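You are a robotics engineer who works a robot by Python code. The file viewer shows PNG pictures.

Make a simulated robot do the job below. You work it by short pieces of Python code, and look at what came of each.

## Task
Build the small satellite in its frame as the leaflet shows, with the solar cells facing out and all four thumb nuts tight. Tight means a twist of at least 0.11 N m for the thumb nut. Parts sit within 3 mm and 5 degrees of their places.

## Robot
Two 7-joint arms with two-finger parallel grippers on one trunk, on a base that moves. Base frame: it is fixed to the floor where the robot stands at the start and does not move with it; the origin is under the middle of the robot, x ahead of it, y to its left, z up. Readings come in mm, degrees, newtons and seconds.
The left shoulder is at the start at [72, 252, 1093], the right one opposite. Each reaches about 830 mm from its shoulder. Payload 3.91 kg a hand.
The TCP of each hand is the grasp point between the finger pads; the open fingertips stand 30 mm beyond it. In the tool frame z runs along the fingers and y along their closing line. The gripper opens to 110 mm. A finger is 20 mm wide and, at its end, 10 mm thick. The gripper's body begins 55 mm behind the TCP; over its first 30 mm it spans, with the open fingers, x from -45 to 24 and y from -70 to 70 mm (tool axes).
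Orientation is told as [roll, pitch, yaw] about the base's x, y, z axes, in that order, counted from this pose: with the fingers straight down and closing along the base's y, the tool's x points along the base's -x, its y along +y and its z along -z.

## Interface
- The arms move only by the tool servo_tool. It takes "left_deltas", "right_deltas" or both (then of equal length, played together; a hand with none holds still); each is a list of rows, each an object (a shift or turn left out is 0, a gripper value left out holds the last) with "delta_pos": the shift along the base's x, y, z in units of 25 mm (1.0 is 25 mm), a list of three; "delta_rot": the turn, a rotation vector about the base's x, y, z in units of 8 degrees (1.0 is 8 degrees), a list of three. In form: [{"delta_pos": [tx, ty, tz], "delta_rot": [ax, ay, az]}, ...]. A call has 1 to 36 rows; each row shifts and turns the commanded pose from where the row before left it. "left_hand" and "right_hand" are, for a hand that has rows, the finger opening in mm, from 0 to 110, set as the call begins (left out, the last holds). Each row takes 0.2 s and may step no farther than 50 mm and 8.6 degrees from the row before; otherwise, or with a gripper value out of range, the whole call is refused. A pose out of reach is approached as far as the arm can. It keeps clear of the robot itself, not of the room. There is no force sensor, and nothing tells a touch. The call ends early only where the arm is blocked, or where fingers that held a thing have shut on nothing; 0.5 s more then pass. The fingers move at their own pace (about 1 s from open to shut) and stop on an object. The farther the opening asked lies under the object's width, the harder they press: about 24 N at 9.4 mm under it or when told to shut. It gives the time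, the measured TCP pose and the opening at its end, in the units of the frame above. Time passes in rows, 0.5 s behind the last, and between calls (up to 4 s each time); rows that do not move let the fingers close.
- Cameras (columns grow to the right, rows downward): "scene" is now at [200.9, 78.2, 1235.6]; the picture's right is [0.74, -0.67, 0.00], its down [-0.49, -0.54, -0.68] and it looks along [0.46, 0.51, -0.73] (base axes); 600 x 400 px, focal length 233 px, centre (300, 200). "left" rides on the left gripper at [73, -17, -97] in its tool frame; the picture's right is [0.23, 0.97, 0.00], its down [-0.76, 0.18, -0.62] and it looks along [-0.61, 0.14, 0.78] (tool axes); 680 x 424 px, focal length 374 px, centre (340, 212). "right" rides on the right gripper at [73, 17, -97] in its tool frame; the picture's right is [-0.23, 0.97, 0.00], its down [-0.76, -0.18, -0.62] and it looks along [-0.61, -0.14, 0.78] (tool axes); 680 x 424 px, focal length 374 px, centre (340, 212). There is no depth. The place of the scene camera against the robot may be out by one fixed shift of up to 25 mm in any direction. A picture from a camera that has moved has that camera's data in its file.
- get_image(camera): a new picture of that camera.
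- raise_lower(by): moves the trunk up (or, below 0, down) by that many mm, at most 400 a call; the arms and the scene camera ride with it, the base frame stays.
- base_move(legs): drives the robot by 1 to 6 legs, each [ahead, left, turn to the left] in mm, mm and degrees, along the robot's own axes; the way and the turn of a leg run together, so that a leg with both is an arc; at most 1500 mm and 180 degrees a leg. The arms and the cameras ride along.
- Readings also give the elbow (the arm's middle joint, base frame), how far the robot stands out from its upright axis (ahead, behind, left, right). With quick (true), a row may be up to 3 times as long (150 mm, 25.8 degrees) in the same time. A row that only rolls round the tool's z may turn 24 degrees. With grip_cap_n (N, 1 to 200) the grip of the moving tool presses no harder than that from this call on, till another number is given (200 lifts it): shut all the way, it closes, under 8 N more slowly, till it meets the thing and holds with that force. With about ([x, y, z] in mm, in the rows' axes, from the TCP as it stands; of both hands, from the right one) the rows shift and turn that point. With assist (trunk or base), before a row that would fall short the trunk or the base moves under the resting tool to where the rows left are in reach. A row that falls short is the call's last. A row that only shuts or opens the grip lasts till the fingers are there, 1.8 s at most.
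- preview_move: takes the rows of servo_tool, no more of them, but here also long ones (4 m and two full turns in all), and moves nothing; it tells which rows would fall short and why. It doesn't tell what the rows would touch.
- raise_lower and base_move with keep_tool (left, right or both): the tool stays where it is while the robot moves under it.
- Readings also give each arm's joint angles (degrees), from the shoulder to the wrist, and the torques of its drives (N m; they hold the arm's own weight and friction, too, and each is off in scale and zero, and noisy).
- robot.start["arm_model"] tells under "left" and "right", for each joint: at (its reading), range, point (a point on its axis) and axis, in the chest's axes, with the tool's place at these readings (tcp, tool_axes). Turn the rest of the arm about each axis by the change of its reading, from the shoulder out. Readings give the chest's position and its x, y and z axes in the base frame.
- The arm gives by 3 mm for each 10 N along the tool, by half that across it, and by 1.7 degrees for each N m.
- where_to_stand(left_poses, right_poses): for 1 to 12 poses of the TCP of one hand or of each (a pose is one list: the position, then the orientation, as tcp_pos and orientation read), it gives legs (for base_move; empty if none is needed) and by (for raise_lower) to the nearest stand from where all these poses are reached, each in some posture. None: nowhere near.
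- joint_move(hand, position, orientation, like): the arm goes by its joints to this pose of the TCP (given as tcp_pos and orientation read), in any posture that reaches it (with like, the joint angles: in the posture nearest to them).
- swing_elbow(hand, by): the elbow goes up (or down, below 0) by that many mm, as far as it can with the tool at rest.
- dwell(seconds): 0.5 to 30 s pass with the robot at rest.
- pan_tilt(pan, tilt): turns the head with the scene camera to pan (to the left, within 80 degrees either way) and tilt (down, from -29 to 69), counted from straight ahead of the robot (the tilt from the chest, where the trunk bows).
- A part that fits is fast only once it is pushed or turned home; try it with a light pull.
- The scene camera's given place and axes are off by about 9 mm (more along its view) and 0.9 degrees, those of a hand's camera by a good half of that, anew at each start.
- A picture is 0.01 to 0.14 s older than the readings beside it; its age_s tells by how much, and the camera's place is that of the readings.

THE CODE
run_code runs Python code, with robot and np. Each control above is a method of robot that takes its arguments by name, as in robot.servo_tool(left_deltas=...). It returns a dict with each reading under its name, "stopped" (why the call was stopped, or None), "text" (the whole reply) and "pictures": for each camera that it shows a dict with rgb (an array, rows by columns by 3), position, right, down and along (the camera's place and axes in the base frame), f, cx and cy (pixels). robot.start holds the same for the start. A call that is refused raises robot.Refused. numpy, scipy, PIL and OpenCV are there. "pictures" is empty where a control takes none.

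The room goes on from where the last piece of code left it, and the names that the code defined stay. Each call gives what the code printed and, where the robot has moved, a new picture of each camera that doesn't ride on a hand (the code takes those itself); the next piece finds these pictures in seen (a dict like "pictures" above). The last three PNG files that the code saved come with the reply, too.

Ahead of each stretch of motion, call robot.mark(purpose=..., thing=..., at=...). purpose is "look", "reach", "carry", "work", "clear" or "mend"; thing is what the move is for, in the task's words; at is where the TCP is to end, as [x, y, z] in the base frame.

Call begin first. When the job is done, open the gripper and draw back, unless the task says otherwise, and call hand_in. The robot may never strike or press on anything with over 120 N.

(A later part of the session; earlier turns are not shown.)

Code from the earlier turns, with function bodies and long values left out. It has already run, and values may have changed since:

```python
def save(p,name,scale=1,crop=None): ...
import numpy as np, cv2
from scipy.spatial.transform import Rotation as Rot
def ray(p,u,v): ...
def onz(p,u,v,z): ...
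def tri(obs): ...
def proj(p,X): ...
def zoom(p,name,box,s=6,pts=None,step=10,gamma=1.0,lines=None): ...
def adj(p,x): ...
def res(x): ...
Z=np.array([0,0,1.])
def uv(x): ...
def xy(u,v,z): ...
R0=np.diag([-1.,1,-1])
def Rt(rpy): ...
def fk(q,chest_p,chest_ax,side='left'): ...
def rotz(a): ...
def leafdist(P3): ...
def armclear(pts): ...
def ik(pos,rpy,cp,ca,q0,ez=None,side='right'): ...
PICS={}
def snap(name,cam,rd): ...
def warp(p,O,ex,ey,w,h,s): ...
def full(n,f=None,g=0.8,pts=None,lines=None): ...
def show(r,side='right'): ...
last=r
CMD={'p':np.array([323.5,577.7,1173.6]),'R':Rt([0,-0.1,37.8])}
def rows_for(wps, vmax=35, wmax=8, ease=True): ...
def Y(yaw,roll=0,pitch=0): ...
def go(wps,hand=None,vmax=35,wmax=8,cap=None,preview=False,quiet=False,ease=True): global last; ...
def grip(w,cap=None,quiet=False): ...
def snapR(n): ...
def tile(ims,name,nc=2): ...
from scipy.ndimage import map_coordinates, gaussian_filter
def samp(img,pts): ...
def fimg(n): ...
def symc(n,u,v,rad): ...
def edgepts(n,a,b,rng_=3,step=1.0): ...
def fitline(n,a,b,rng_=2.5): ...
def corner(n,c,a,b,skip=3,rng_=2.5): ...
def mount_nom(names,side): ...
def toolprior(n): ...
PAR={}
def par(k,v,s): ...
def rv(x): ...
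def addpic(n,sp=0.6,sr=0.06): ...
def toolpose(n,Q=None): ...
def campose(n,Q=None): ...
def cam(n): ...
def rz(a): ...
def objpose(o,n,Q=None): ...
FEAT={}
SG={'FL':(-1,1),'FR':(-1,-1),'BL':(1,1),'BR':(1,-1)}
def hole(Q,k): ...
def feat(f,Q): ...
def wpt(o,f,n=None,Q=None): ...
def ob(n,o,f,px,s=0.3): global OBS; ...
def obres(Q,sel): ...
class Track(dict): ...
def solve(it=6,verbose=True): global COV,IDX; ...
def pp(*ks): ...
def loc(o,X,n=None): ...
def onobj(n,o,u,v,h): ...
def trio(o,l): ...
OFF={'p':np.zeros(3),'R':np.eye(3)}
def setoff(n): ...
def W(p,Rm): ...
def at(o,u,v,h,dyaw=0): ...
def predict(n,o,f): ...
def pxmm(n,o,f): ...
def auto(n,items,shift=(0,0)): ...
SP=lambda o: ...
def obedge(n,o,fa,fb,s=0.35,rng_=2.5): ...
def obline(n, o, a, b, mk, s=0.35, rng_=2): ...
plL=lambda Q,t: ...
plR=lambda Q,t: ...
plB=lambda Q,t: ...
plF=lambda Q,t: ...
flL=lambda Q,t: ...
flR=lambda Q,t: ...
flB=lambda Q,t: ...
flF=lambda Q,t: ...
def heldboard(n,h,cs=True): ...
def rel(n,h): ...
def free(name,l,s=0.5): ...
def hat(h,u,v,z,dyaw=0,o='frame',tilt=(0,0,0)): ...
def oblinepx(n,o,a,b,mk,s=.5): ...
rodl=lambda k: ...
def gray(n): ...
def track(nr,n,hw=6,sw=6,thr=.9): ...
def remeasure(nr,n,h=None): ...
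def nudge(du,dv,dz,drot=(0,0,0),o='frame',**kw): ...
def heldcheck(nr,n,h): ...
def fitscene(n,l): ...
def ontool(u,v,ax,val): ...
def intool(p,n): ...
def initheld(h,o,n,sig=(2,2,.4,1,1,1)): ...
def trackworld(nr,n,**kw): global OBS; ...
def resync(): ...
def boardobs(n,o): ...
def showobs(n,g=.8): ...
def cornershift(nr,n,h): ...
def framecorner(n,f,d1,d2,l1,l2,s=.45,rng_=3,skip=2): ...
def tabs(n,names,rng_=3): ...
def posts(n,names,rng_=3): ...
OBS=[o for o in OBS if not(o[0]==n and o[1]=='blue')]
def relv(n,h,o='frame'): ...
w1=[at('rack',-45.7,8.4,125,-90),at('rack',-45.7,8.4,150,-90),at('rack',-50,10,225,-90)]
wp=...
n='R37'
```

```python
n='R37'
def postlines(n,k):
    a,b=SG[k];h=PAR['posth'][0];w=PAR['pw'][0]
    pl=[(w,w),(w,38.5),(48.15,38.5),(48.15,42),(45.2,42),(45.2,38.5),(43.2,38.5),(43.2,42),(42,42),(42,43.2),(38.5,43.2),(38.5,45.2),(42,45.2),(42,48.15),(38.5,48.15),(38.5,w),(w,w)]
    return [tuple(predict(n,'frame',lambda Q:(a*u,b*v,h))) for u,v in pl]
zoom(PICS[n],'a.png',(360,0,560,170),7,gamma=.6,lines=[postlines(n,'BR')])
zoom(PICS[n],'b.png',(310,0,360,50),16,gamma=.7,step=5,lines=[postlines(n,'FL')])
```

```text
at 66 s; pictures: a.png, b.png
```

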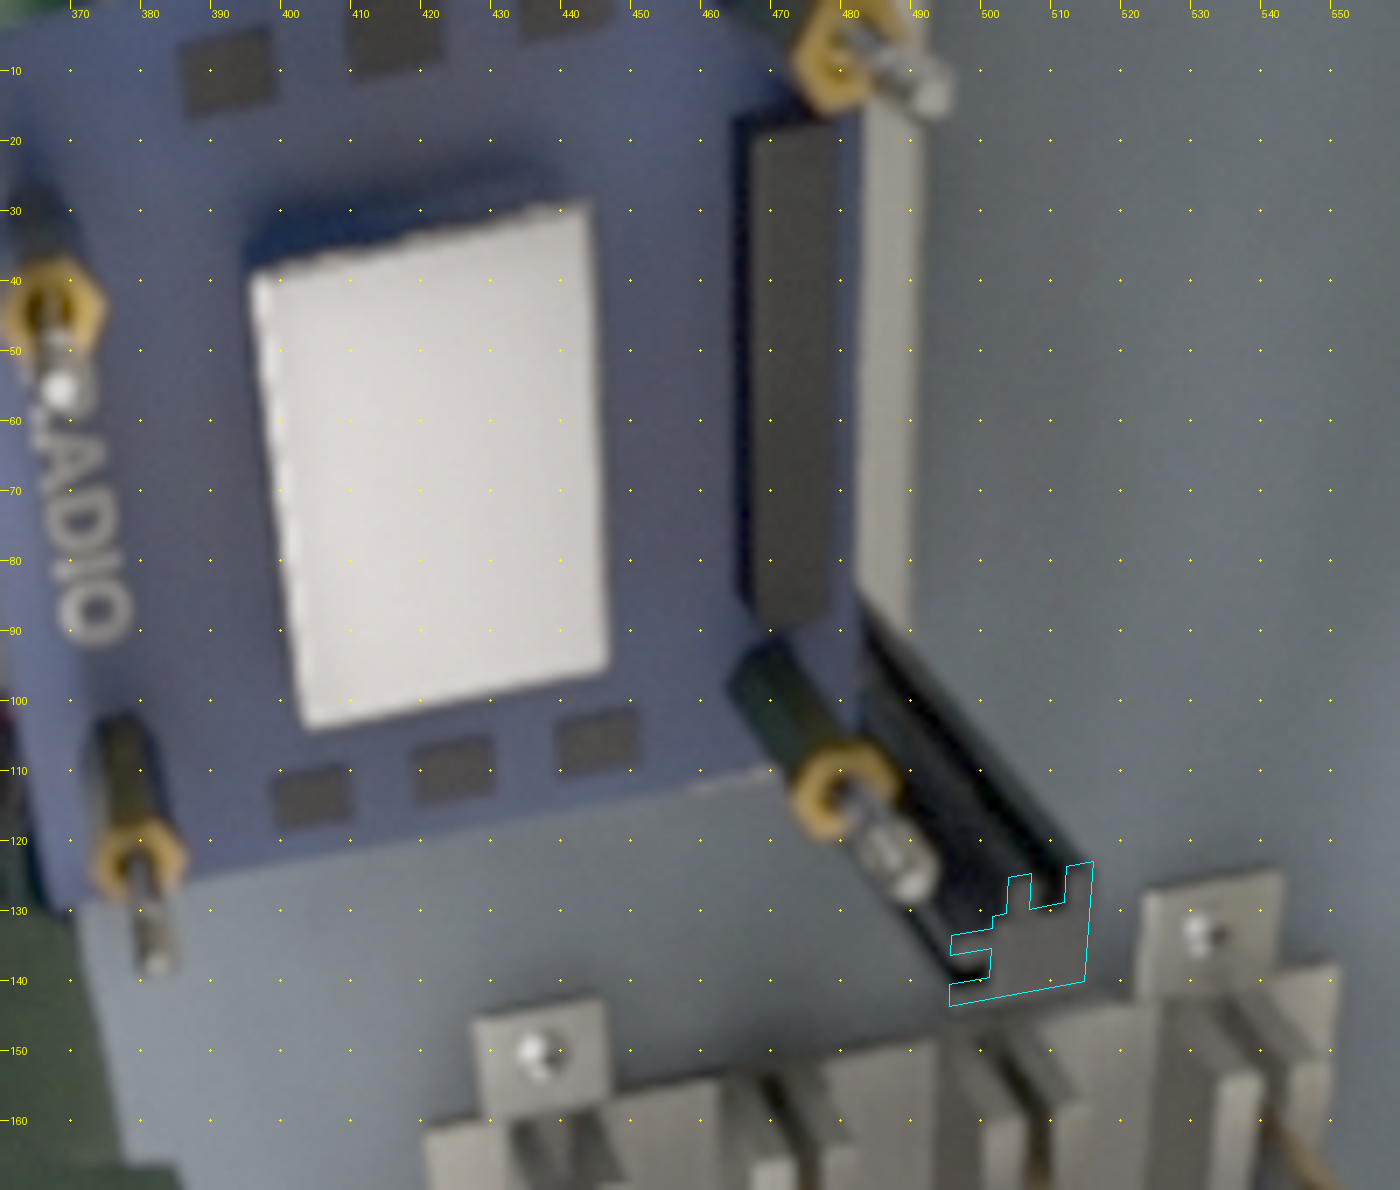

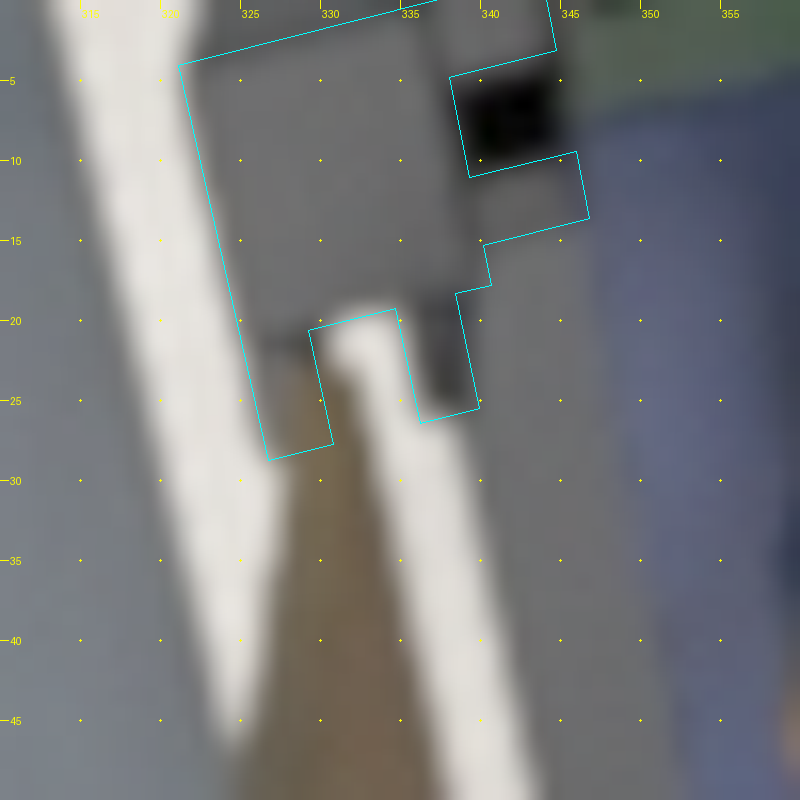

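```python
par('pan',[41.6,1.0,94],[.05,.05,.5])
FEAT['pTop']=lambda Q:(-Q['pan'][0],0,Q['pan'][2]);FEAT['pBot']=lambda Q:(-Q['pan'][0],0,0)
for k,(a,b) in SG.items():
    FEAT['gu'+k]=lambda Q,a=a,b=b:(a*46.7,b*42,Q['posth'][0]);FEAT['gv'+k]=lambda Q,a=a,b=b:(a*42,b*46.7,Q['posth'][0])
    FEAT['du'+k]=lambda Q,a=a,b=b:(a*46.7,b*40.25,Q['posth'][0]);FEAT['dv'+k]=lambda Q,a=a,b=b:(a*40.25,b*46.7,Q['posth'][0])
pV=lambda Q,t:(-Q['pan'][0],-Q['pan'][1],t);pB=lambda Q,t:(t,Q['pan'][1],0);pT0=lambda Q,t:(t,-Q['pan'][1],Q['pan'][2]);pT1=lambda Q,t:(t,Q['pan'][1],Q['pan'][2])
n='R37';par('heldp1',[7.9,-0.1,-108.2,0,0.05,0],np.array([.3,.1,.4,.4,.1,.08]))
for k,px in dict(tipFL=(368.5,55.8),tipFR=(382.4,137.4),tipBL=(493.2,13.6),tipBR=(490.2,126.6),guFL=(332.4,19.6),dvFL=(341.8,7.1),postBR=(514.7,140.2)).items(): ob(n,'frame',k,px,.4)
auto(n,[('lid','lhFR'),('lid','lhBR')])
obline(n,'frame',(491.8,20),(490,85),plB);obline(n,'frame',(339.3,30),(353.5,98),flF);obline(n,'frame',(313.5,3),(322,40),plF)
ob(n,'heldp1','pTop',(322.6,88.8),.3);ob(n,'heldp1','pBot',(329.9,22.9),.5)
obline(n,'heldp1',(324.6,50),(319.8,85),pV);obline(n,'heldp1',(333,30),(348,97),pB,.5);obline(n,'heldp1',(319.8,93),(329,130),pT0)
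solve(4);pp('heldp1','TR37','pan');setoff(n)
def prel(n,h,side):
    # errors of the bottom corners from the groove centres, in frame axes
    c={'F':(-46.7,0),'B':(46.7,0),'L':(0,46.7),'R':(0,-46.7)}[side]
    a=loc('frame',wpt(h,'pBot',n));b=loc('frame',wpt(h,lambda Q:(Q['pan'][0],0,0),n));m=(a+b)/2-[*c,PAR['posth'][0]]
    Rm=objpose('frame',n)[1].T@objpose(h,n)[1];yw=round(np.degrees(np.arctan2(Rm[1,0],Rm[0,0]))/90)*90
    w=np.degrees(Rot.from_matrix(Rm@rz(-yw)).as_rotvec())
    print('near',a,'far',b,'mid err',m,'rot err',w);return m,w
prel(n,'heldp1','F')
```

```text
rms 0.59 397
  out ('R14', 'frame', <function obline.<locals>.<lambda> at 0x7f720f1b93a0>) [-1.15  0.  ]
  out ('R30', 'world', 'p1L') [ 1.56 -0.1 ]
heldp1 [   7.81   -0.14 -108.2    -0.02    0.03    0.01] +- [0.19 0.09 0.38 0.08 0.09 0.08]
TR37 [ 0.18  0.   -0.61 -0.01  0.05  0.02] +- [0.21 0.25 0.3  0.05 0.04 0.04]
pan [41.6   1.03 93.94] +- [0.05 0.04 0.44]
off [0.02 0.81 0.65] [-0.11  0.18 -0.02]
near [-47.36  41.85 125.75] far [-47.2  -41.35 125.66] mid err [-0.58  0.25  5.08] rot err [0.07 0.27 0.11]
at 66 s; pictures: none, as the robot has not moved
```

```python
def autofree(n,prefix,pxs,hs,s=.25):
    for i,(px,h) in enumerate(zip(pxs,hs)):
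        X_=onz(cam(n),*px,PAR['zt'][0]+h);k=prefix+str(i);par(k,X_,np.array([3,3,1.5]));ob(n,'world',k,px,s)
autofree('R37','fa',[(395.6,39),(444.3,28.7),(447,95.5),(403.3,104.4),(427.3,145.5),(446,142.5),(523.2,127.6),(543,124.3),(404.5,113.8),(445,105.8)],[100,100,100,100,4,4,4,4,87,87])
r=nudge(0.55,-0.25,-3.5,vmax=2)
def pmeasure(nr,n,h,side,k):
    snapR(n);addpic(n);c=track(nr,n);solve(2,False);print('tracked',c);setoff(n);m=prel(n,h,side)
    zoom(PICS[n],'b.png',(310,0,360,50),14,gamma=.7,step=5,lines=[postlines(n,k)]);return m
m,w=pmeasure('R37','R38','heldp1','F','FL')
```

```text
t 66.7 stopped None tcp [443.7, 253.8, 1048.2] uv [ 510.19  -31.47 1048.2 ] ori [-0.1, 0.1, -57.1] w 1.5
  q [144.2, 69.4, -83.4, 136.2, -62.6, 103.3, -14.7] tq [8.64, -2.97, 8.22, -3.61, 0.01, 0.0, 0.12] elbow uv [ 405.45 -310.6  1154.  ] chest [55.7, 311.3, 1101.8]
  extra {"right joints allow a turn about the tool's z of": [190.0, -160.0]}
  meas-cmd [-0.27  0.54  0.89] rot [0.03, 0.09, -0.12]
tracked 18
off [0.23 0.82 0.88] [-0.03  0.1  -0.01]
near [-46.34  41.53 122.4 ] far [-46.17 -41.67 122.29] mid err [ 0.45 -0.07  1.75] rot err [0.08 0.21 0.12]
at 67 s; pictures: scene, b.png
```

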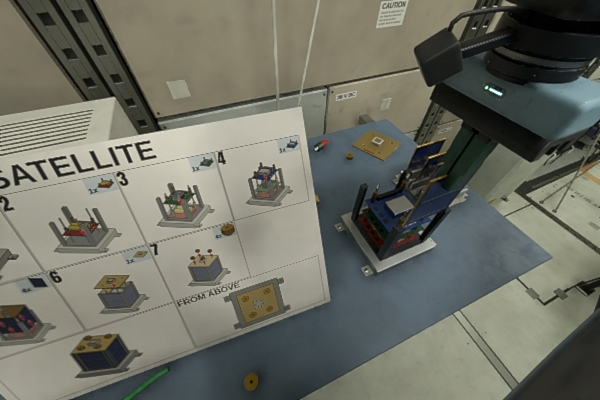

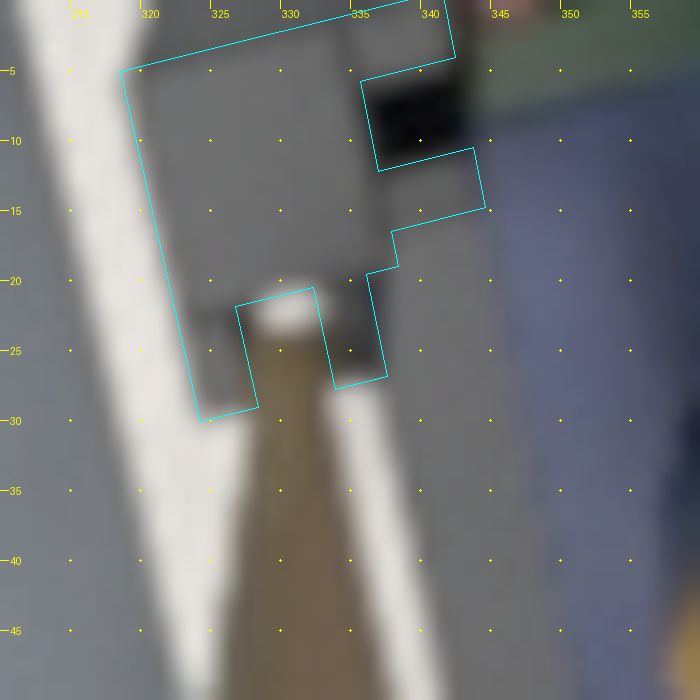

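```python
r=nudge(-0.2,0.2,-5,vmax=1.5)
m,w=pmeasure('R38','R39','heldp1','F','FL')
print([ (o[2],o[3]) for o in OBS if o[0] in('R38','R39') and o[1]=='heldp1' and len(o[3])==2])
```

```text
t 67.9 stopped None tcp [443.3, 252.7, 1043.5] uv [ 509.25  -32.17 1043.5 ] ori [-0.2, 0.0, -57.1] w 1.5
  q [143.6, 69.6, -83.6, 136.8, -63.2, 102.9, -14.6] tq [8.73, -2.95, 8.02, -3.7, -0.1, 0.02, 0.05] elbow uv [ 407.01 -311.86 1149.9 ] chest [55.7, 311.2, 1101.8]
  extra {"right joints allow a turn about the tool's z of": [190.0, -160.0]}
  meas-cmd [-0.4  -0.62  1.19] rot [-0.11, 0.12, -0.12]
tracked 18
off [-0.43  0.42  1.09] [-0.13  0.12 -0.01]
near [-47.4   41.67 117.56] far [-47.23 -41.54 117.55] mid err [-0.61  0.06 -3.05] rot err [0.   0.3  0.12]
[('pTop', array([322.56,  88.73])), ('pTop', array([322.67,  88.59]))]
at 68 s; pictures: scene, b.png
```

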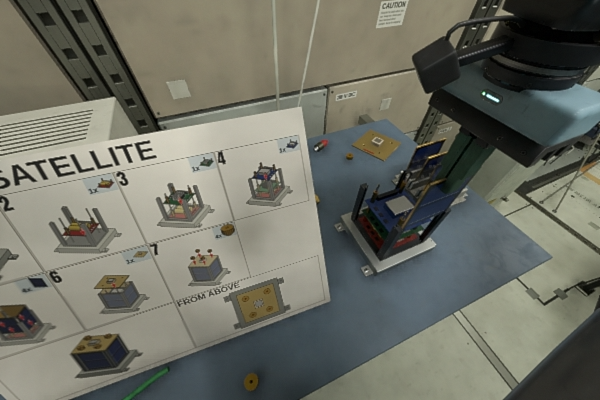

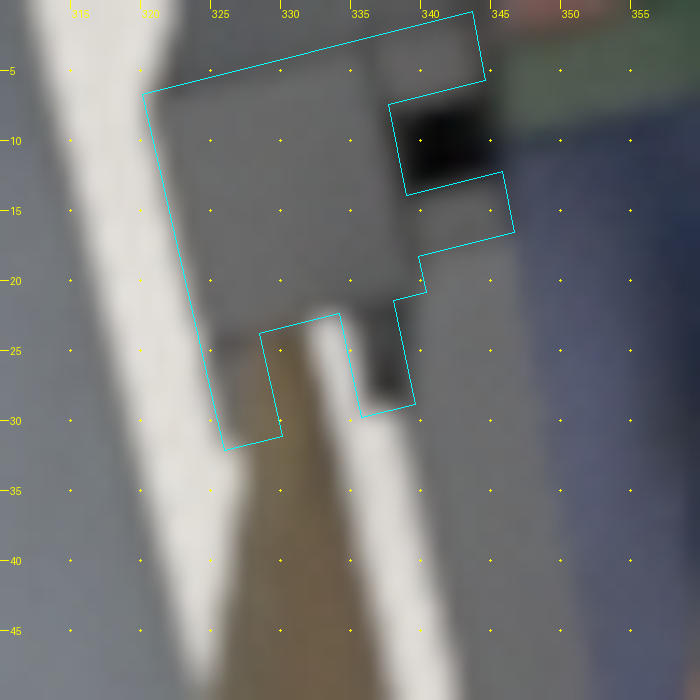

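```python
Rf=objpose('frame',None)[1]
def slide(dz,du=0,dv=0,drot=(0,0,0)):
    R1_=rv(Rf@np.array(drot,float))@CMD['R'];p0=CMD['p']+Rf@np.array([du,dv,0])
    r1,_,_=rows_for([(p0-Z*8,R1_),(p0+Z*(dz+5),R1_)],vmax=10)
    global last
    rows=r1+[{'delta_pos':[0,0,-2.5/25]}]*2
    r=robot.servo_tool(right_deltas=rows);last=r;CMD['p']=p0+Z*dz;CMD['R']=R1_;show(r);print('  meas-cmd',np.array(r['right_tcp_pos'])-CMD['p']);return r
r=slide(-92.3,drot=(0,-.2,-.05))
n='R40';snapR(n);addpic(n);full(n,g=.6,lines=[postlines(n,k) for k in SG],pts=[predict(n,'heldp1','pTop')]+[predict(n,'frame','tip'+k) for k in SG])
```

```text
t 70.8 stopped None tcp [443.0, 254.1, 951.2] uv [509.77 -30.84 951.2 ] ori [-0.1, 0.0, -57.1] w 1.5
  q [132.4, 73.0, -91.5, 143.0, -79.7, 93.2, -15.0] tq [8.3, -2.41, 7.9, -1.72, -0.04, 0.16, 0.13] elbow uv [ 399.49 -319.85 1121.9 ] chest [53.8, 311.1, 1102.9]
  extra {"right joints allow a turn about the tool's z of": [180.0, -150.0]}
  meas-cmd [-0.7   0.78  1.19]
at 71 s; pictures: scene, R40.png
```

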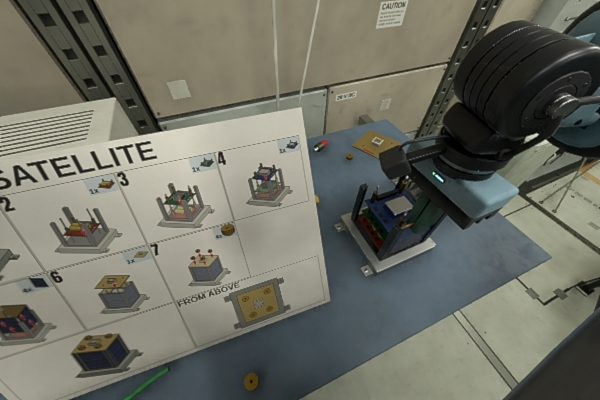

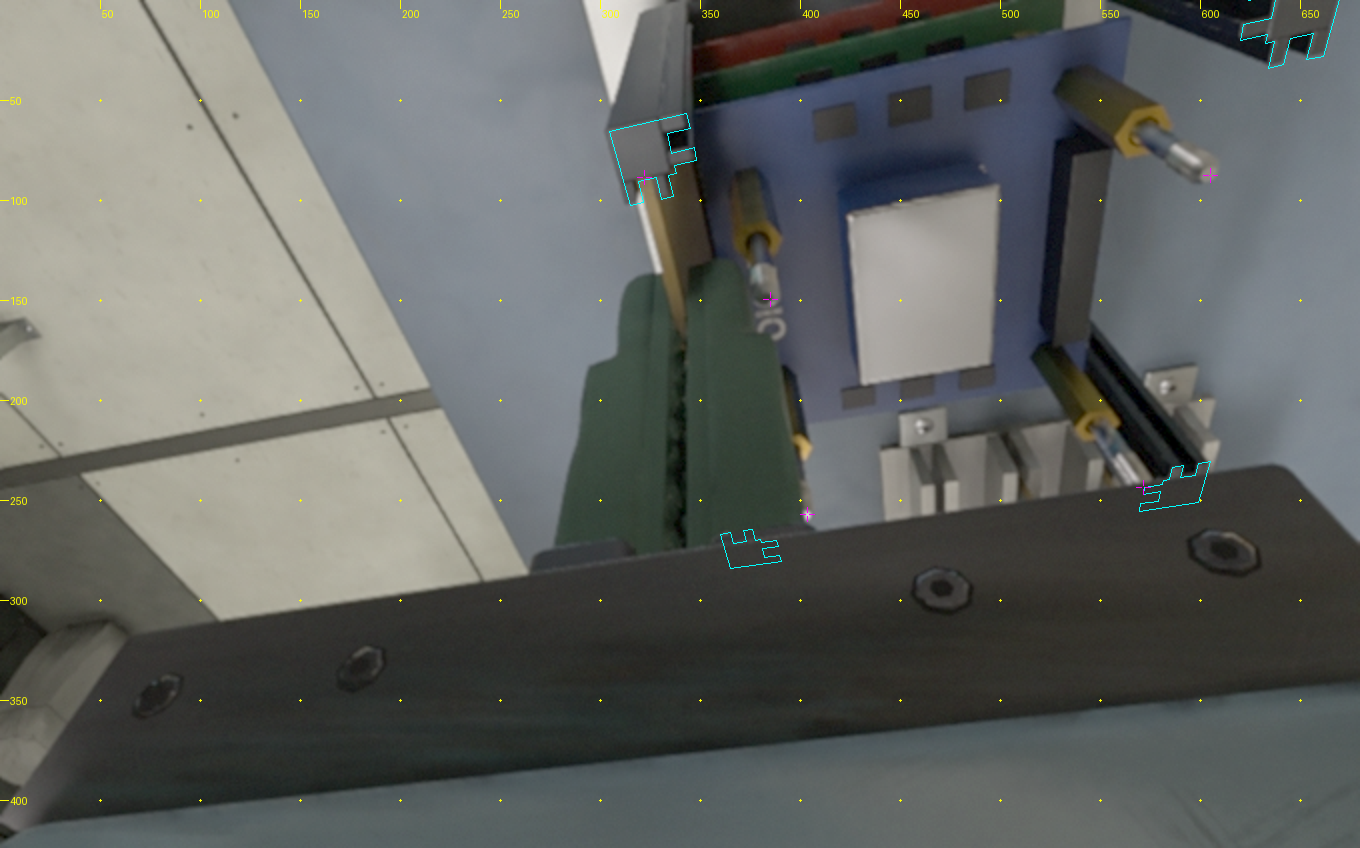

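```python
robot.mark(purpose='clear',thing='first solar panel',at=list(wpt('frame',lambda Q:(-46.7,8,180))))
grip(15,quiet=True);n='R41';snapR(n);addpic(n)
tile([zoom(PICS[k],None,(295,50,365,130),9,gamma=.6,step=5) for k in('R40','R41')],'b.png')
robot.mark(purpose='reach',thing='second solar panel',at=list(wpt('rack',lambda Q:(-14.5,8,114))))
OFF['p']=np.array([-0.4,0.9,1.1]);OFF['R']=rv([-0.03,-0.03,-0.1]);OFF0={k:v.copy() for k,v in OFF.items()}
r=go([(CMD['p']+Z*36,CMD['R']),at('frame',-46,-5,180,-90),at('rack',-25,45,180,-90),at('rack',-14,8,165,-90),at('rack',-14,8,140,-90)],vmax=28)
n='R42';snapR(n);addpic(n);zoom(PICS[n],'a.png',(270,0,530,290),4,gamma=.6,pts=[predict(n,'world','p%s%s'%(i,s)) for i in '234' for s in 'LR'])
```

```text
t 74.0 stopped None tcp [619.6, 158.8, 958.2] uv [ 605.05 -207.45  958.2 ] ori [-0.1, 0.0, -57.1] w 15.5
  q [126.3, 85.7, -86.6, 113.2, -85.8, 98.5, -57.4] tq [8.3, -1.24, 10.47, -0.59, -0.18, -0.01, 0.11] elbow uv [ 333.91 -345.92 1102.2 ] chest [53.8, 311.1, 1102.9]
  extra {"right joints allow a turn about the tool's z of": [230.0, -110.0]}
  meas-cmd [-1.33 -0.67  1.65] rot [-0.08, 0.05, -0.13]
at 74 s; pictures: scene, b.png, a.png
```

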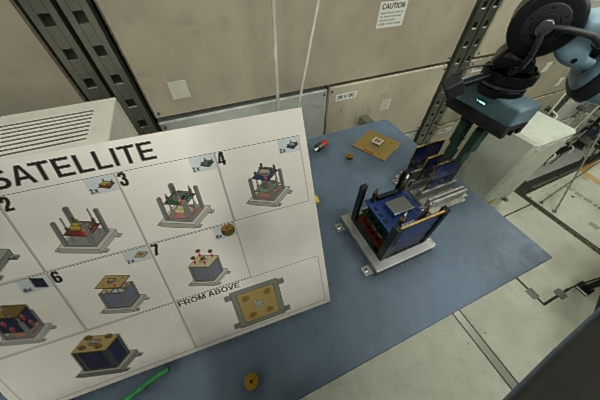

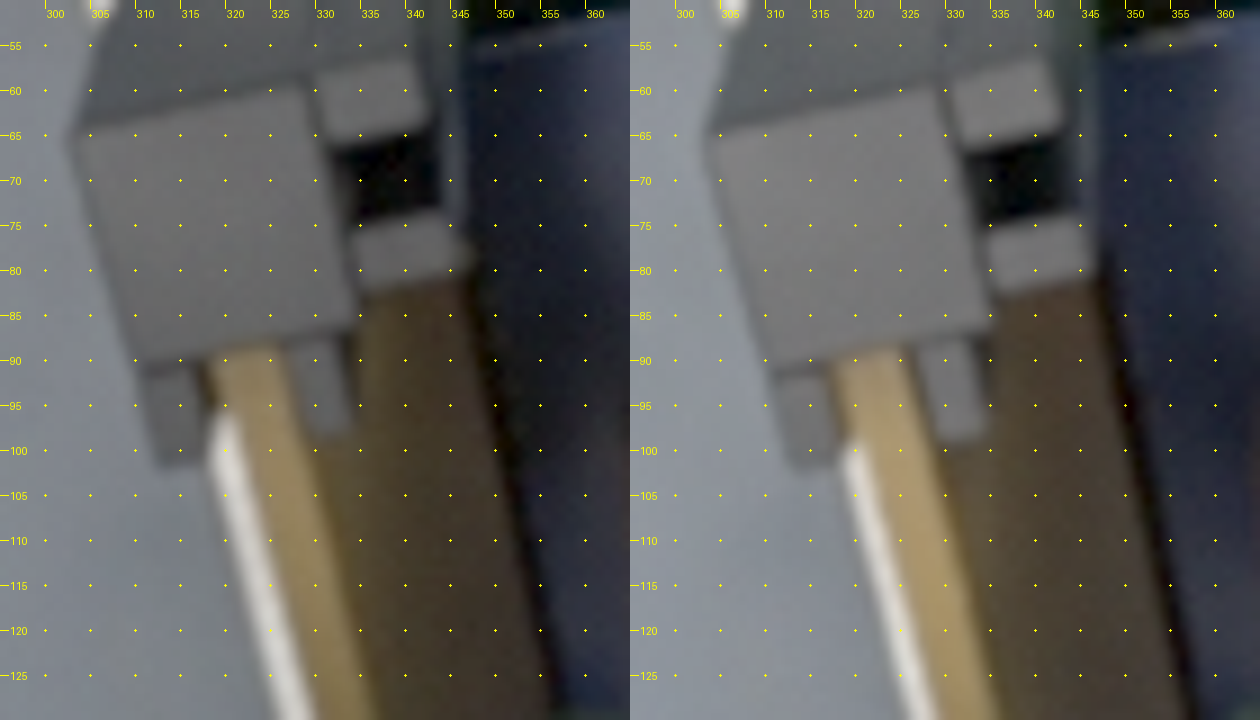

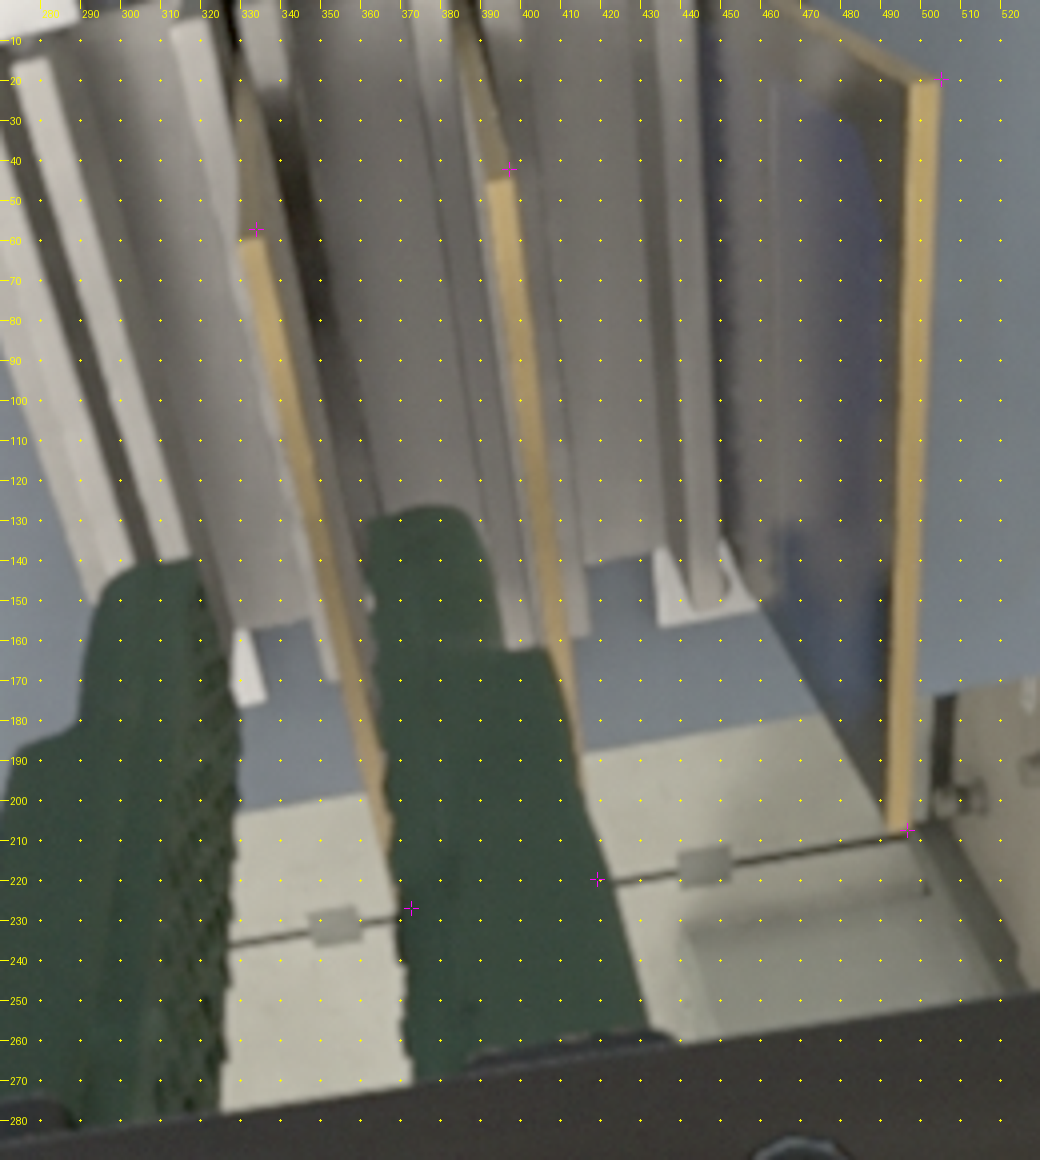

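```python
n='R42'
for k,px in dict(p2L=(332.4,59.8),p3L=(394.7,44.7),p4L=(501.3,20.3),p4R=(494,207.7)).items(): ob(n,'world',k,px,.4)
solve(3,False);setoff(n)
for i in '234':
    a,b=PAR['p%sL'%i],PAR['p%sR'%i];print(i,loc('rack',a),loc('rack',b),np.linalg.norm(a-b))
def topend(n,g,direction):
    # end of the bright gold top edge near guess g
    img=fimg(n);t=np.array(direction,float);t/=np.linalg.norm(t);nn=np.array([t[1],-t[0]]);g=np.array(g,float)
    sc=lambda P_:(lambda c:c[...,0]*1.0-c[...,2]*0.8)(samp(img,P_))
    ds=np.arange(-10,10.01,.1)
    for it in range(2):
        pr=np.mean([sc(g+t*s+ds[:,None]*nn) for s in range(7,18)],0);gr=np.gradient(gaussian_filter(pr,4))
        i0=gr.argmax();i1=i0+gr[i0:i0+100].argmin();g=g+nn*(ds[i0]+ds[i1])/2
        pr=np.mean([sc(g+nn*s+ds[:,None]*t) for s in(-1,0,1)],0);g=g+t*ds[np.gradient(gaussian_filter(pr,4)).argmax()]
    return g
print(topend('R37',(322,89),(.24,1)),topend('R42',(333,58),(.24,1)))
def pickpanel(i,u,n):
    r=go([at('rack',u,8,114,-90)],vmax=10,quiet=True)
    snapR(n);addpic(n)
    for j in range(i,5):
        k='p%dL'%j;g=predict(n,'world',k);c=topend(n,g,predict(n,'world','p%dR'%j)-g);ob(n,'world',k,c,.4)
    solve(3,False);setoff(n);t,Rm=toolpose(n);print('tcp in rack',loc('rack',t))
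    H=Rm@R0;top=H.T@(PAR['p%dL'%i]-t);print('top in hand',top)
    pitch=np.degrees(Rot.from_matrix(H.T@rz(PAR['rack'][2]-90)).as_rotvec())[1]
    par('heldp%d'%i,[top[0]+41.7-94*np.radians(pitch),-0.14,top[2]-94.2,0,pitch,0],np.array([.3,.08,.4,.2,.1,.08]))
    r=grip(0,cap=20,quiet=True);print('w',r['right_width']);assert 0.8<r['right_width']<3
pickpanel(2,-14.5,'R43')
robot.mark(purpose='carry',thing='second solar panel',at=list(wpt('frame',lambda Q:(-8,-46.7,134))))
w1=[at('rack',-15.2,8,150,-90),at('rack',-17,8,222,-90)]
OFF.update({k:v.copy() for k,v in OFF0.items()})
r=go(w1+[at('frame',15,-120,248,-45),at('frame',-8,-55,248,0),at('frame',-8,-46.7,243,0),at('frame',-8,-46.7,233.5,0)],vmax=22)
assert r['stopped'] is None
n='R44';snapR(n);addpic(n)
def pview(n):
    zoom(PICS[n],'a.png',(300,0,540,180),6,gamma=.6,lines=[postlines(n,k) for k in SG]);zoom(PICS[n],'b.png',(305,0,365,100),12,gamma=.6,step=5)
pview(n);full(n)
```

```text
off [-0.75  0.36  1.63] [-0.09  0.03 -0.12]
2 [-11.97  42.03  98.91] [-12.03 -42.18  98.5 ] 84.21511874259616
3 [11.21 42.14 98.97] [ 11.23 -42.31  98.58] 84.45852885404148
4 [48.68 41.53 97.59] [ 48.09 -42.43  98.51] 83.96468921694657
[322.41  89.  ] [332.5   59.77]
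off [-0.54  0.37  1.08] [-0.19  0.14 -0.05]
tcp in rack [-14.32   7.9  113.43]
top in hand [-34.09   2.39 -14.51]
w 1.4
t 80.1 stopped None tcp [505.7, 226.3, 1049.7] uv [ 546.91  -88.5  1049.7 ] ori [-0.2, 0.0, 33.1] w 1.4
  q [131.7, 74.7, -72.6, 127.8, -69.2, 110.4, -118.0] tq [8.98, -1.73, 8.8, -3.1, -0.05, 0.03, 0.06] elbow uv [ 389.04 -324.47 1125.6 ] chest [54.0, 310.9, 1103.0]
  extra {"right joints allow a turn about the tool's z of": [290.0, -50.0]}
  meas-cmd [-0.06 -1.76 -0.35] rot [-0.2, -0.14, 0.13]
at 80 s; pictures: scene, a.png, b.png, R44.png
```

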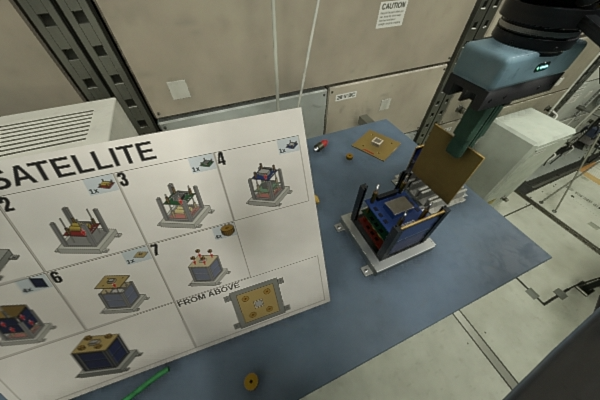

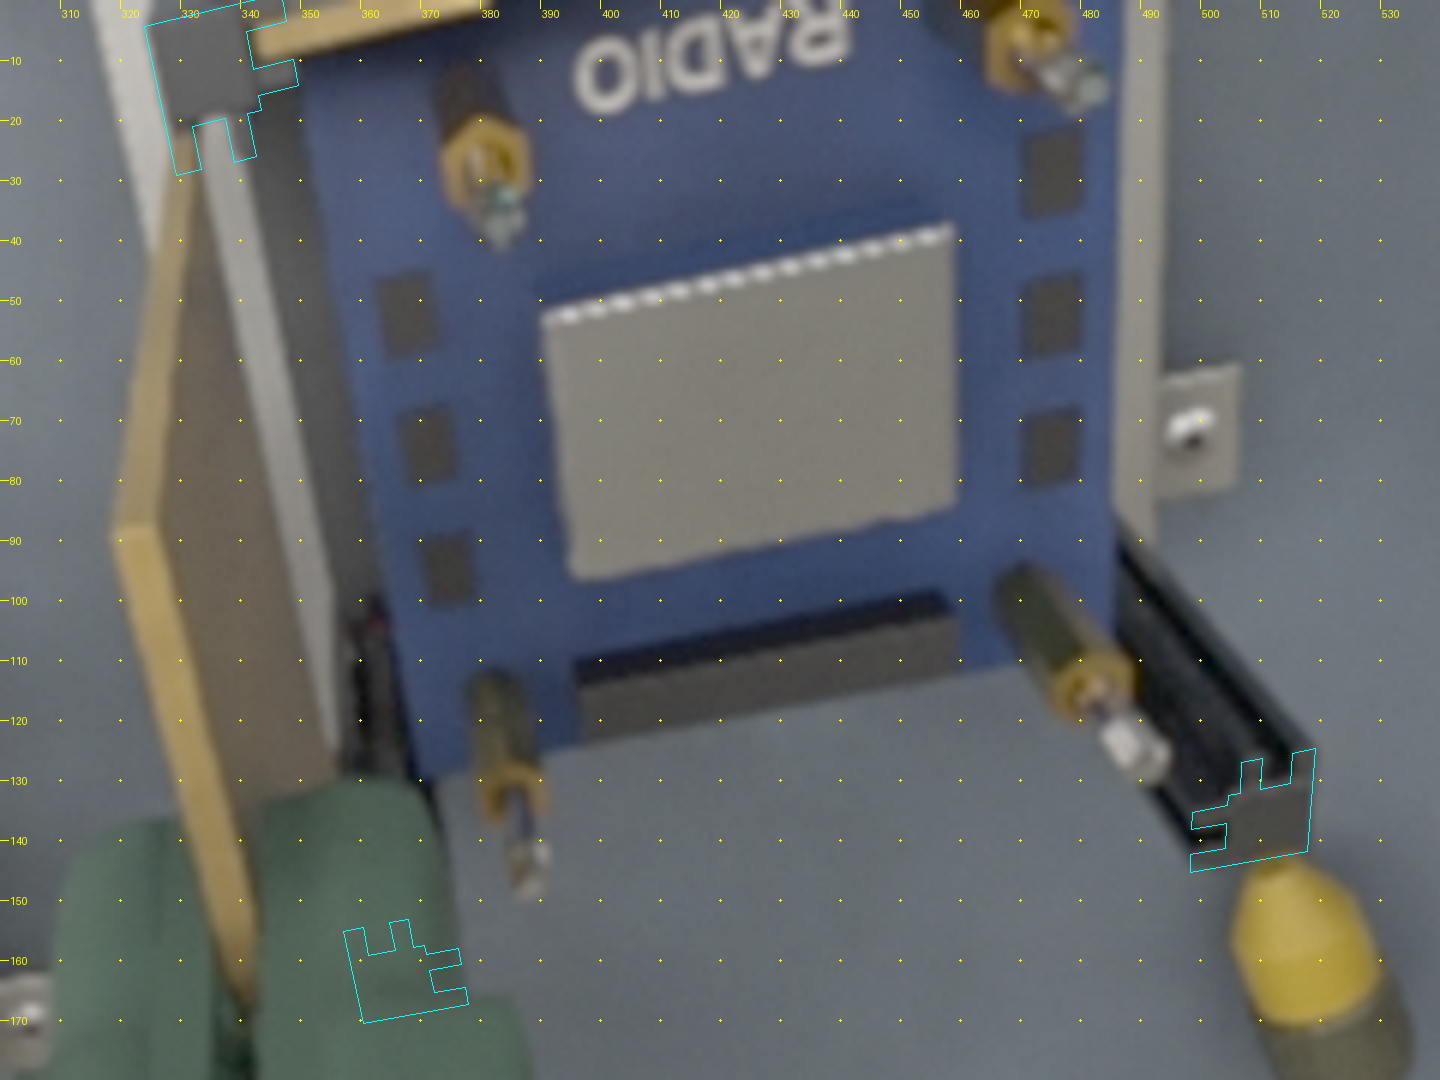

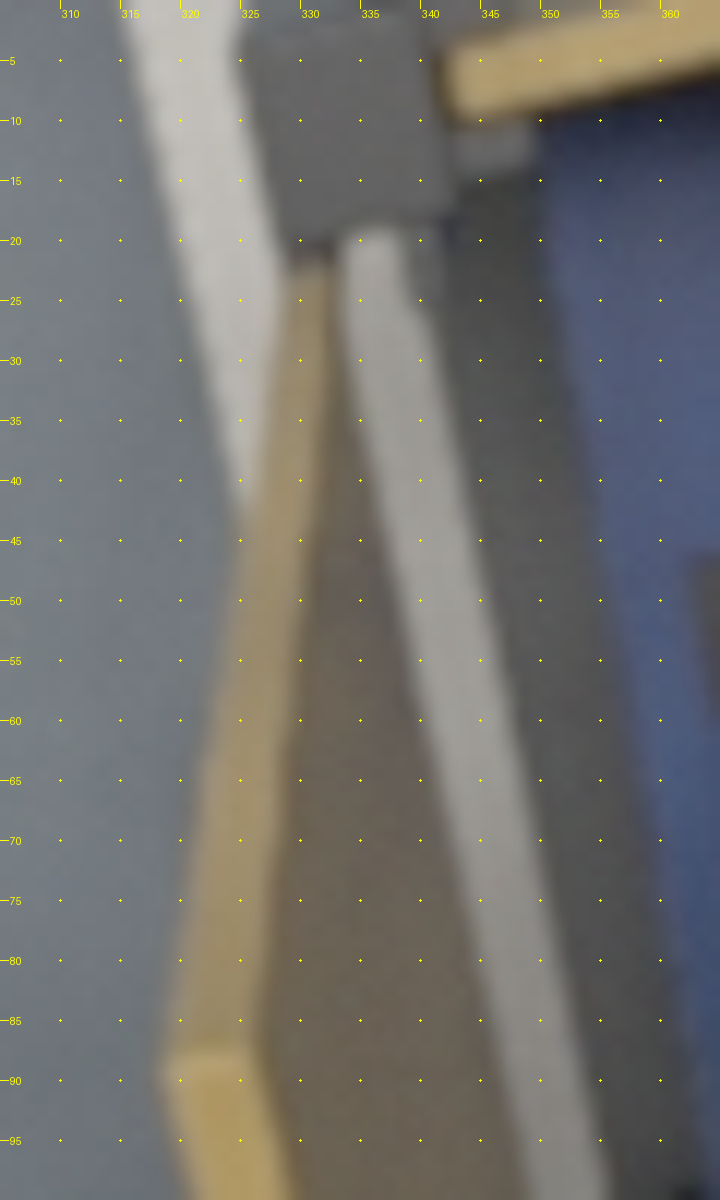

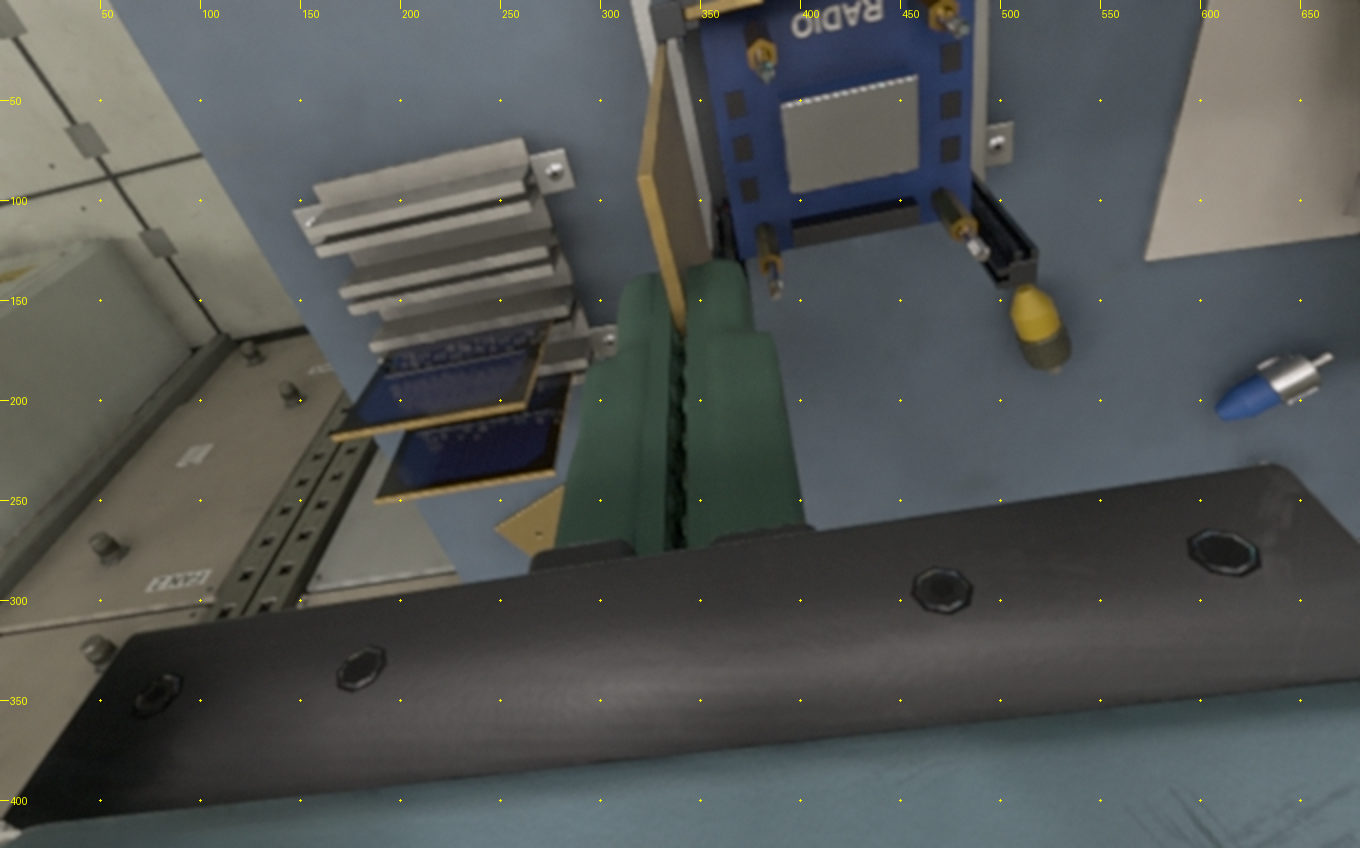

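```python
n='R44'
for k,px,s in [('gvFR',(335.4,19.4),.3),('postFR',(324.2,3.6),.5),('postBL',(518.2,141.6),.5),('tipFR',(383.8,38),.7),('tipBL',(490.7,127.3),.7),('tipBR',(388,147),.7)]: ob(n,'frame',k,px,s)
tabs(n,['BLf','BLb'],2)
obline(n,'frame',(494.3,10),(493.3,58),plL);obline(n,'frame',(341.5,30),(355,95),flR);obline(n,'frame',(316,3),(324,38),plR)
par('chip',[13,34],1);par('blueF',[*PAR['frame'],84.3],np.array([.6,.6,.6,1]))
for i in(-1,0,1):
    for j in(-1,1): FEAT['chip%d%d'%(i,j)]=lambda Q,i=i,j=j:(i*Q['chip'][0],j*Q['chip'][1],2.5)
print([onobj(n,'blueF',*symc(n,*px,8),2.5) for px in[(367.7,52.5),(371.3,74.2),(374.6,94.7),(475.5,29),(475.3,52.5),(475.2,74.3)]])
OBS=[o for o in OBS if o[2] not in('fa8','fa9')]
def chips(n,skip=()):
    for i in(-1,0,1):
        for j in(-1,1):
            f='chip%d%d'%(i,j);g=predict(n,'blueF',f)
            if g[1]>9 and f not in skip: ob(n,'blueF',f,symc(n,*g,pxmm(n,'blueF',f)*4.3),.25)
def heldpanel(n,h,pb):
    ob(n,h,'pTop',topend(n,predict(n,h,'pTop'),(.24,1)),.3)
    if pb is not None: ob(n,h,'pBot',pb,.4)
    for mk,t0,t1,s in((pV,50,90,.4),(pB,-35,0,.5),(pT0,-40,-25,.4)):
        obline(n,h,predict(n,h,lambda Q:mk(Q,t0)),predict(n,h,lambda Q:mk(Q,t1)),mk,s)
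print(topend(n,(322,88),(.24,1)))
```

```text
[array([-13.32, -32.44,   2.5 ]), array([  0.67, -32.56,   2.5 ]), array([ 14.57, -32.79,   2.5 ]), array([-13.18,  33.25,   2.5 ]), array([ 1.14, 33.22,  2.5 ]), array([15.08, 33.06,  2.5 ])]
[322.25  87.74]
at 80 s; pictures: none, as the robot has not moved
```

```python
par('chip',[14,33],.2);par('blueF',[*PAR['frame'],84.3],np.array([1,1,.6,1]))
chips('R37');chips('R44');heldpanel('R44','heldp2',(330.8,21.8))
solve(4);chips('R37');chips('R44');solve(2,False);pp('heldp2','blueF','frame','pan');setoff('R44');m,w=prel('R44','heldp2','R')
r=nudge(-.9*m[0],-.85*m[1],1.7-m[2],vmax=2)
m,w=pmeasure('R44','R45','heldp2','R','FR')
```

```text
rms 0.59 476
  out ('R14', 'frame', <function obline.<locals>.<lambda> at 0x7f720f1b93a0>) [-1.17  0.  ]
  out ('R30', 'world', 'p1L') [ 1.58 -0.1 ]
heldp2 [   7.46   -0.11 -108.75    0.03    0.04   -0.03] +- [0.17 0.07 0.37 0.07 0.08 0.08]
blueF [487.57 273.11  32.43  84.71] +- [0.18 0.14 0.1  0.38]
frame [486.7  272.51  32.88] +- [0.16 0.12 0.05]
pan [41.61  1.08 94.01] +- [0.05 0.04 0.38]
off [ 0.7  -0.39  0.5 ] [-0.27 -0.08  0.17]
near [-42.06 -49.07 124.2 ] far [ 41.16 -48.74 124.01] mid err [-0.45 -2.2   3.51] rot err [-0.2   0.13  0.23]
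t 81.1 stopped None tcp [504.6, 230.3, 1048.4] uv [ 548.19  -84.55 1048.4 ] ori [-0.1, 0.2, 33.0] w 1.4
  q [131.5, 74.4, -72.6, 128.0, -69.3, 110.1, -117.6] tq [8.75, -1.64, 9.02, -3.13, -0.19, 0.19, 0.04] elbow uv [ 391.26 -324.37 1124.7 ] chest [53.9, 311.1, 1103.0]
  extra {"right joints allow a turn about the tool's z of": [290.0, -50.0]}
  meas-cmd [-0.49  0.44  0.16] rot [-0.22, 0.08, 0.03]
tracked 13
off [0.23 0.27 0.48] [-0.25 -0.01  0.07]
near [-41.93 -46.59 122.73] far [ 41.3  -46.18 122.43] mid err [-0.31  0.32  2.01] rot err [-0.4   0.2   0.28]
at 81 s; pictures: scene, b.png
```

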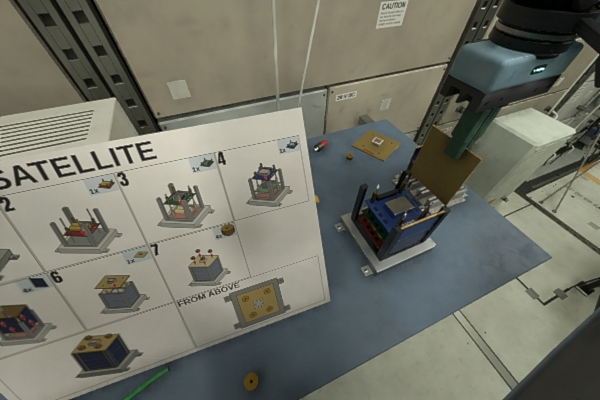

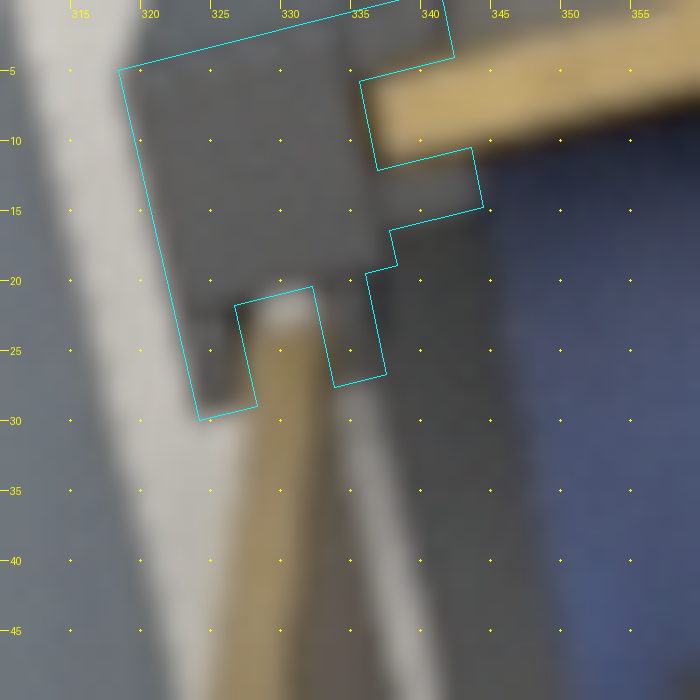

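```python
r=nudge(0.1,-0.2,-5.2,drot=(0,0,-.18),vmax=1.5)
m,w=pmeasure('R45','R46','heldp2','R','FR')
print(topend('R45',(322,88),(.24,1)),topend('R46',(322,88),(.24,1)))
```

```text
t 82.3 stopped None tcp [506.1, 229.9, 1044.1] uv [ 549.22  -85.71 1044.1 ] ori [-0.1, 0.2, 33.0] w 1.4
  q [130.9, 74.7, -72.8, 128.3, -69.9, 109.6, -117.7] tq [9.08, -1.71, 8.74, -2.57, -0.08, 0.08, 0.08] elbow uv [ 389.1  -325.46 1121.2 ] chest [53.9, 311.1, 1103.0]
  extra {"right joints allow a turn about the tool's z of": [290.0, -50.0]}
  meas-cmd [0.82 0.16 1.06] rot [-0.22, 0.08, 0.21]
tracked 12
off [0.64 0.3  0.85] [-0.22 -0.02  0.21]
near [-41.48 -47.22 118.14] far [ 41.75 -46.69 117.86] mid err [ 0.13 -0.25 -2.52] rot err [-0.58  0.19  0.37]
[322.25  87.74] [322.25  87.74]
at 82 s; pictures: scene, b.png
```

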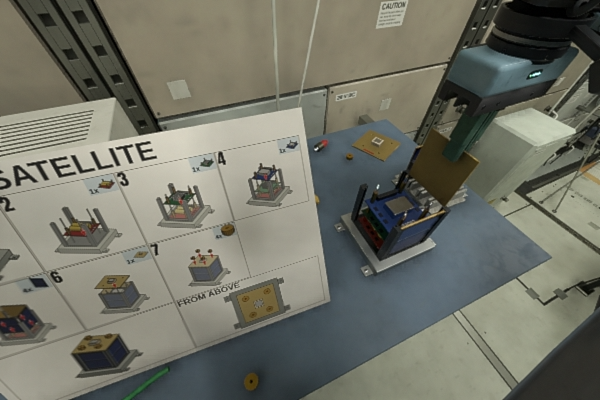

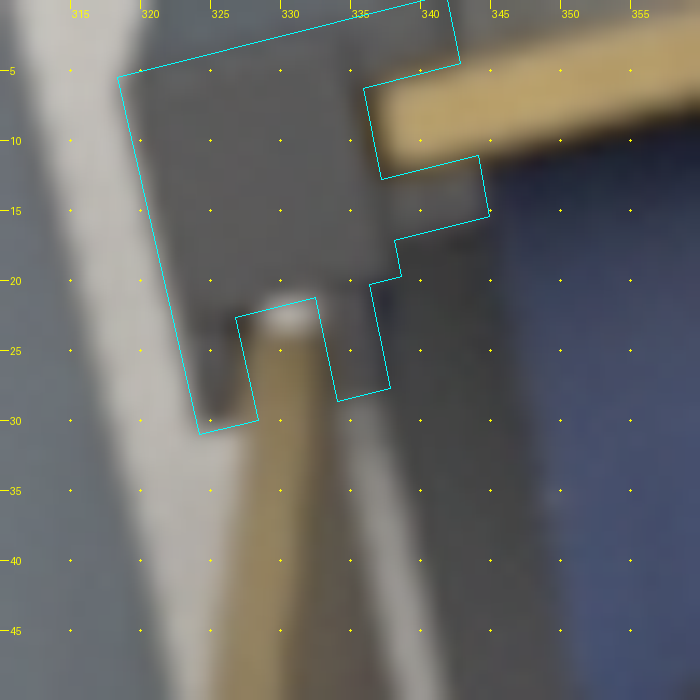

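```python
OBS=[o for o in OBS if not(o[2]=='pBot' and o[0] not in('R37','R44'))]
def pmeasure(nr,n,h,side,k):
    global OBS
    snapR(n);addpic(n);c=trackworld(nr,n);solve(2,False);print('tracked',c,'top',topend(n,predict(n,h,'pTop'),(.24,1)));setoff(n);m=prel(n,h,side)
    zoom(PICS[n],'b.png',(310,0,360,50),14,gamma=.7,step=5,lines=[postlines(n,k)]);return m
r=nudge(-0.1,-0.1,-5,vmax=2.5)
m,w=pmeasure('R46','R47','heldp2','R','FR')
```

```text
t 83.2 stopped None tcp [504.7, 229.6, 1039.9] uv [ 547.89  -85.19 1039.9 ] ori [-0.1, 0.2, 33.0] w 1.4
  q [130.2, 75.0, -73.0, 128.8, -70.6, 109.0, -117.9] tq [8.9, -1.67, 8.9, -2.53, -0.12, 0.01, 0.05] elbow uv [ 389.07 -328.43 1118.3 ] chest [53.9, 311.1, 1103.0]
  extra {"right joints allow a turn about the tool's z of": [290.0, -50.0]}
  meas-cmd [-0.55 -0.    1.86] rot [-0.22, 0.08, 0.21]
tracked 10 top [322.26  87.71]
off [0.96 0.38 0.76] [-0.27  0.07  0.21]
near [-41.26 -46.76 112.54] far [ 41.96 -46.67 112.16] mid err [ 0.35 -0.01 -8.14] rot err [-0.16  0.26  0.06]
at 83 s; pictures: scene, b.png
```

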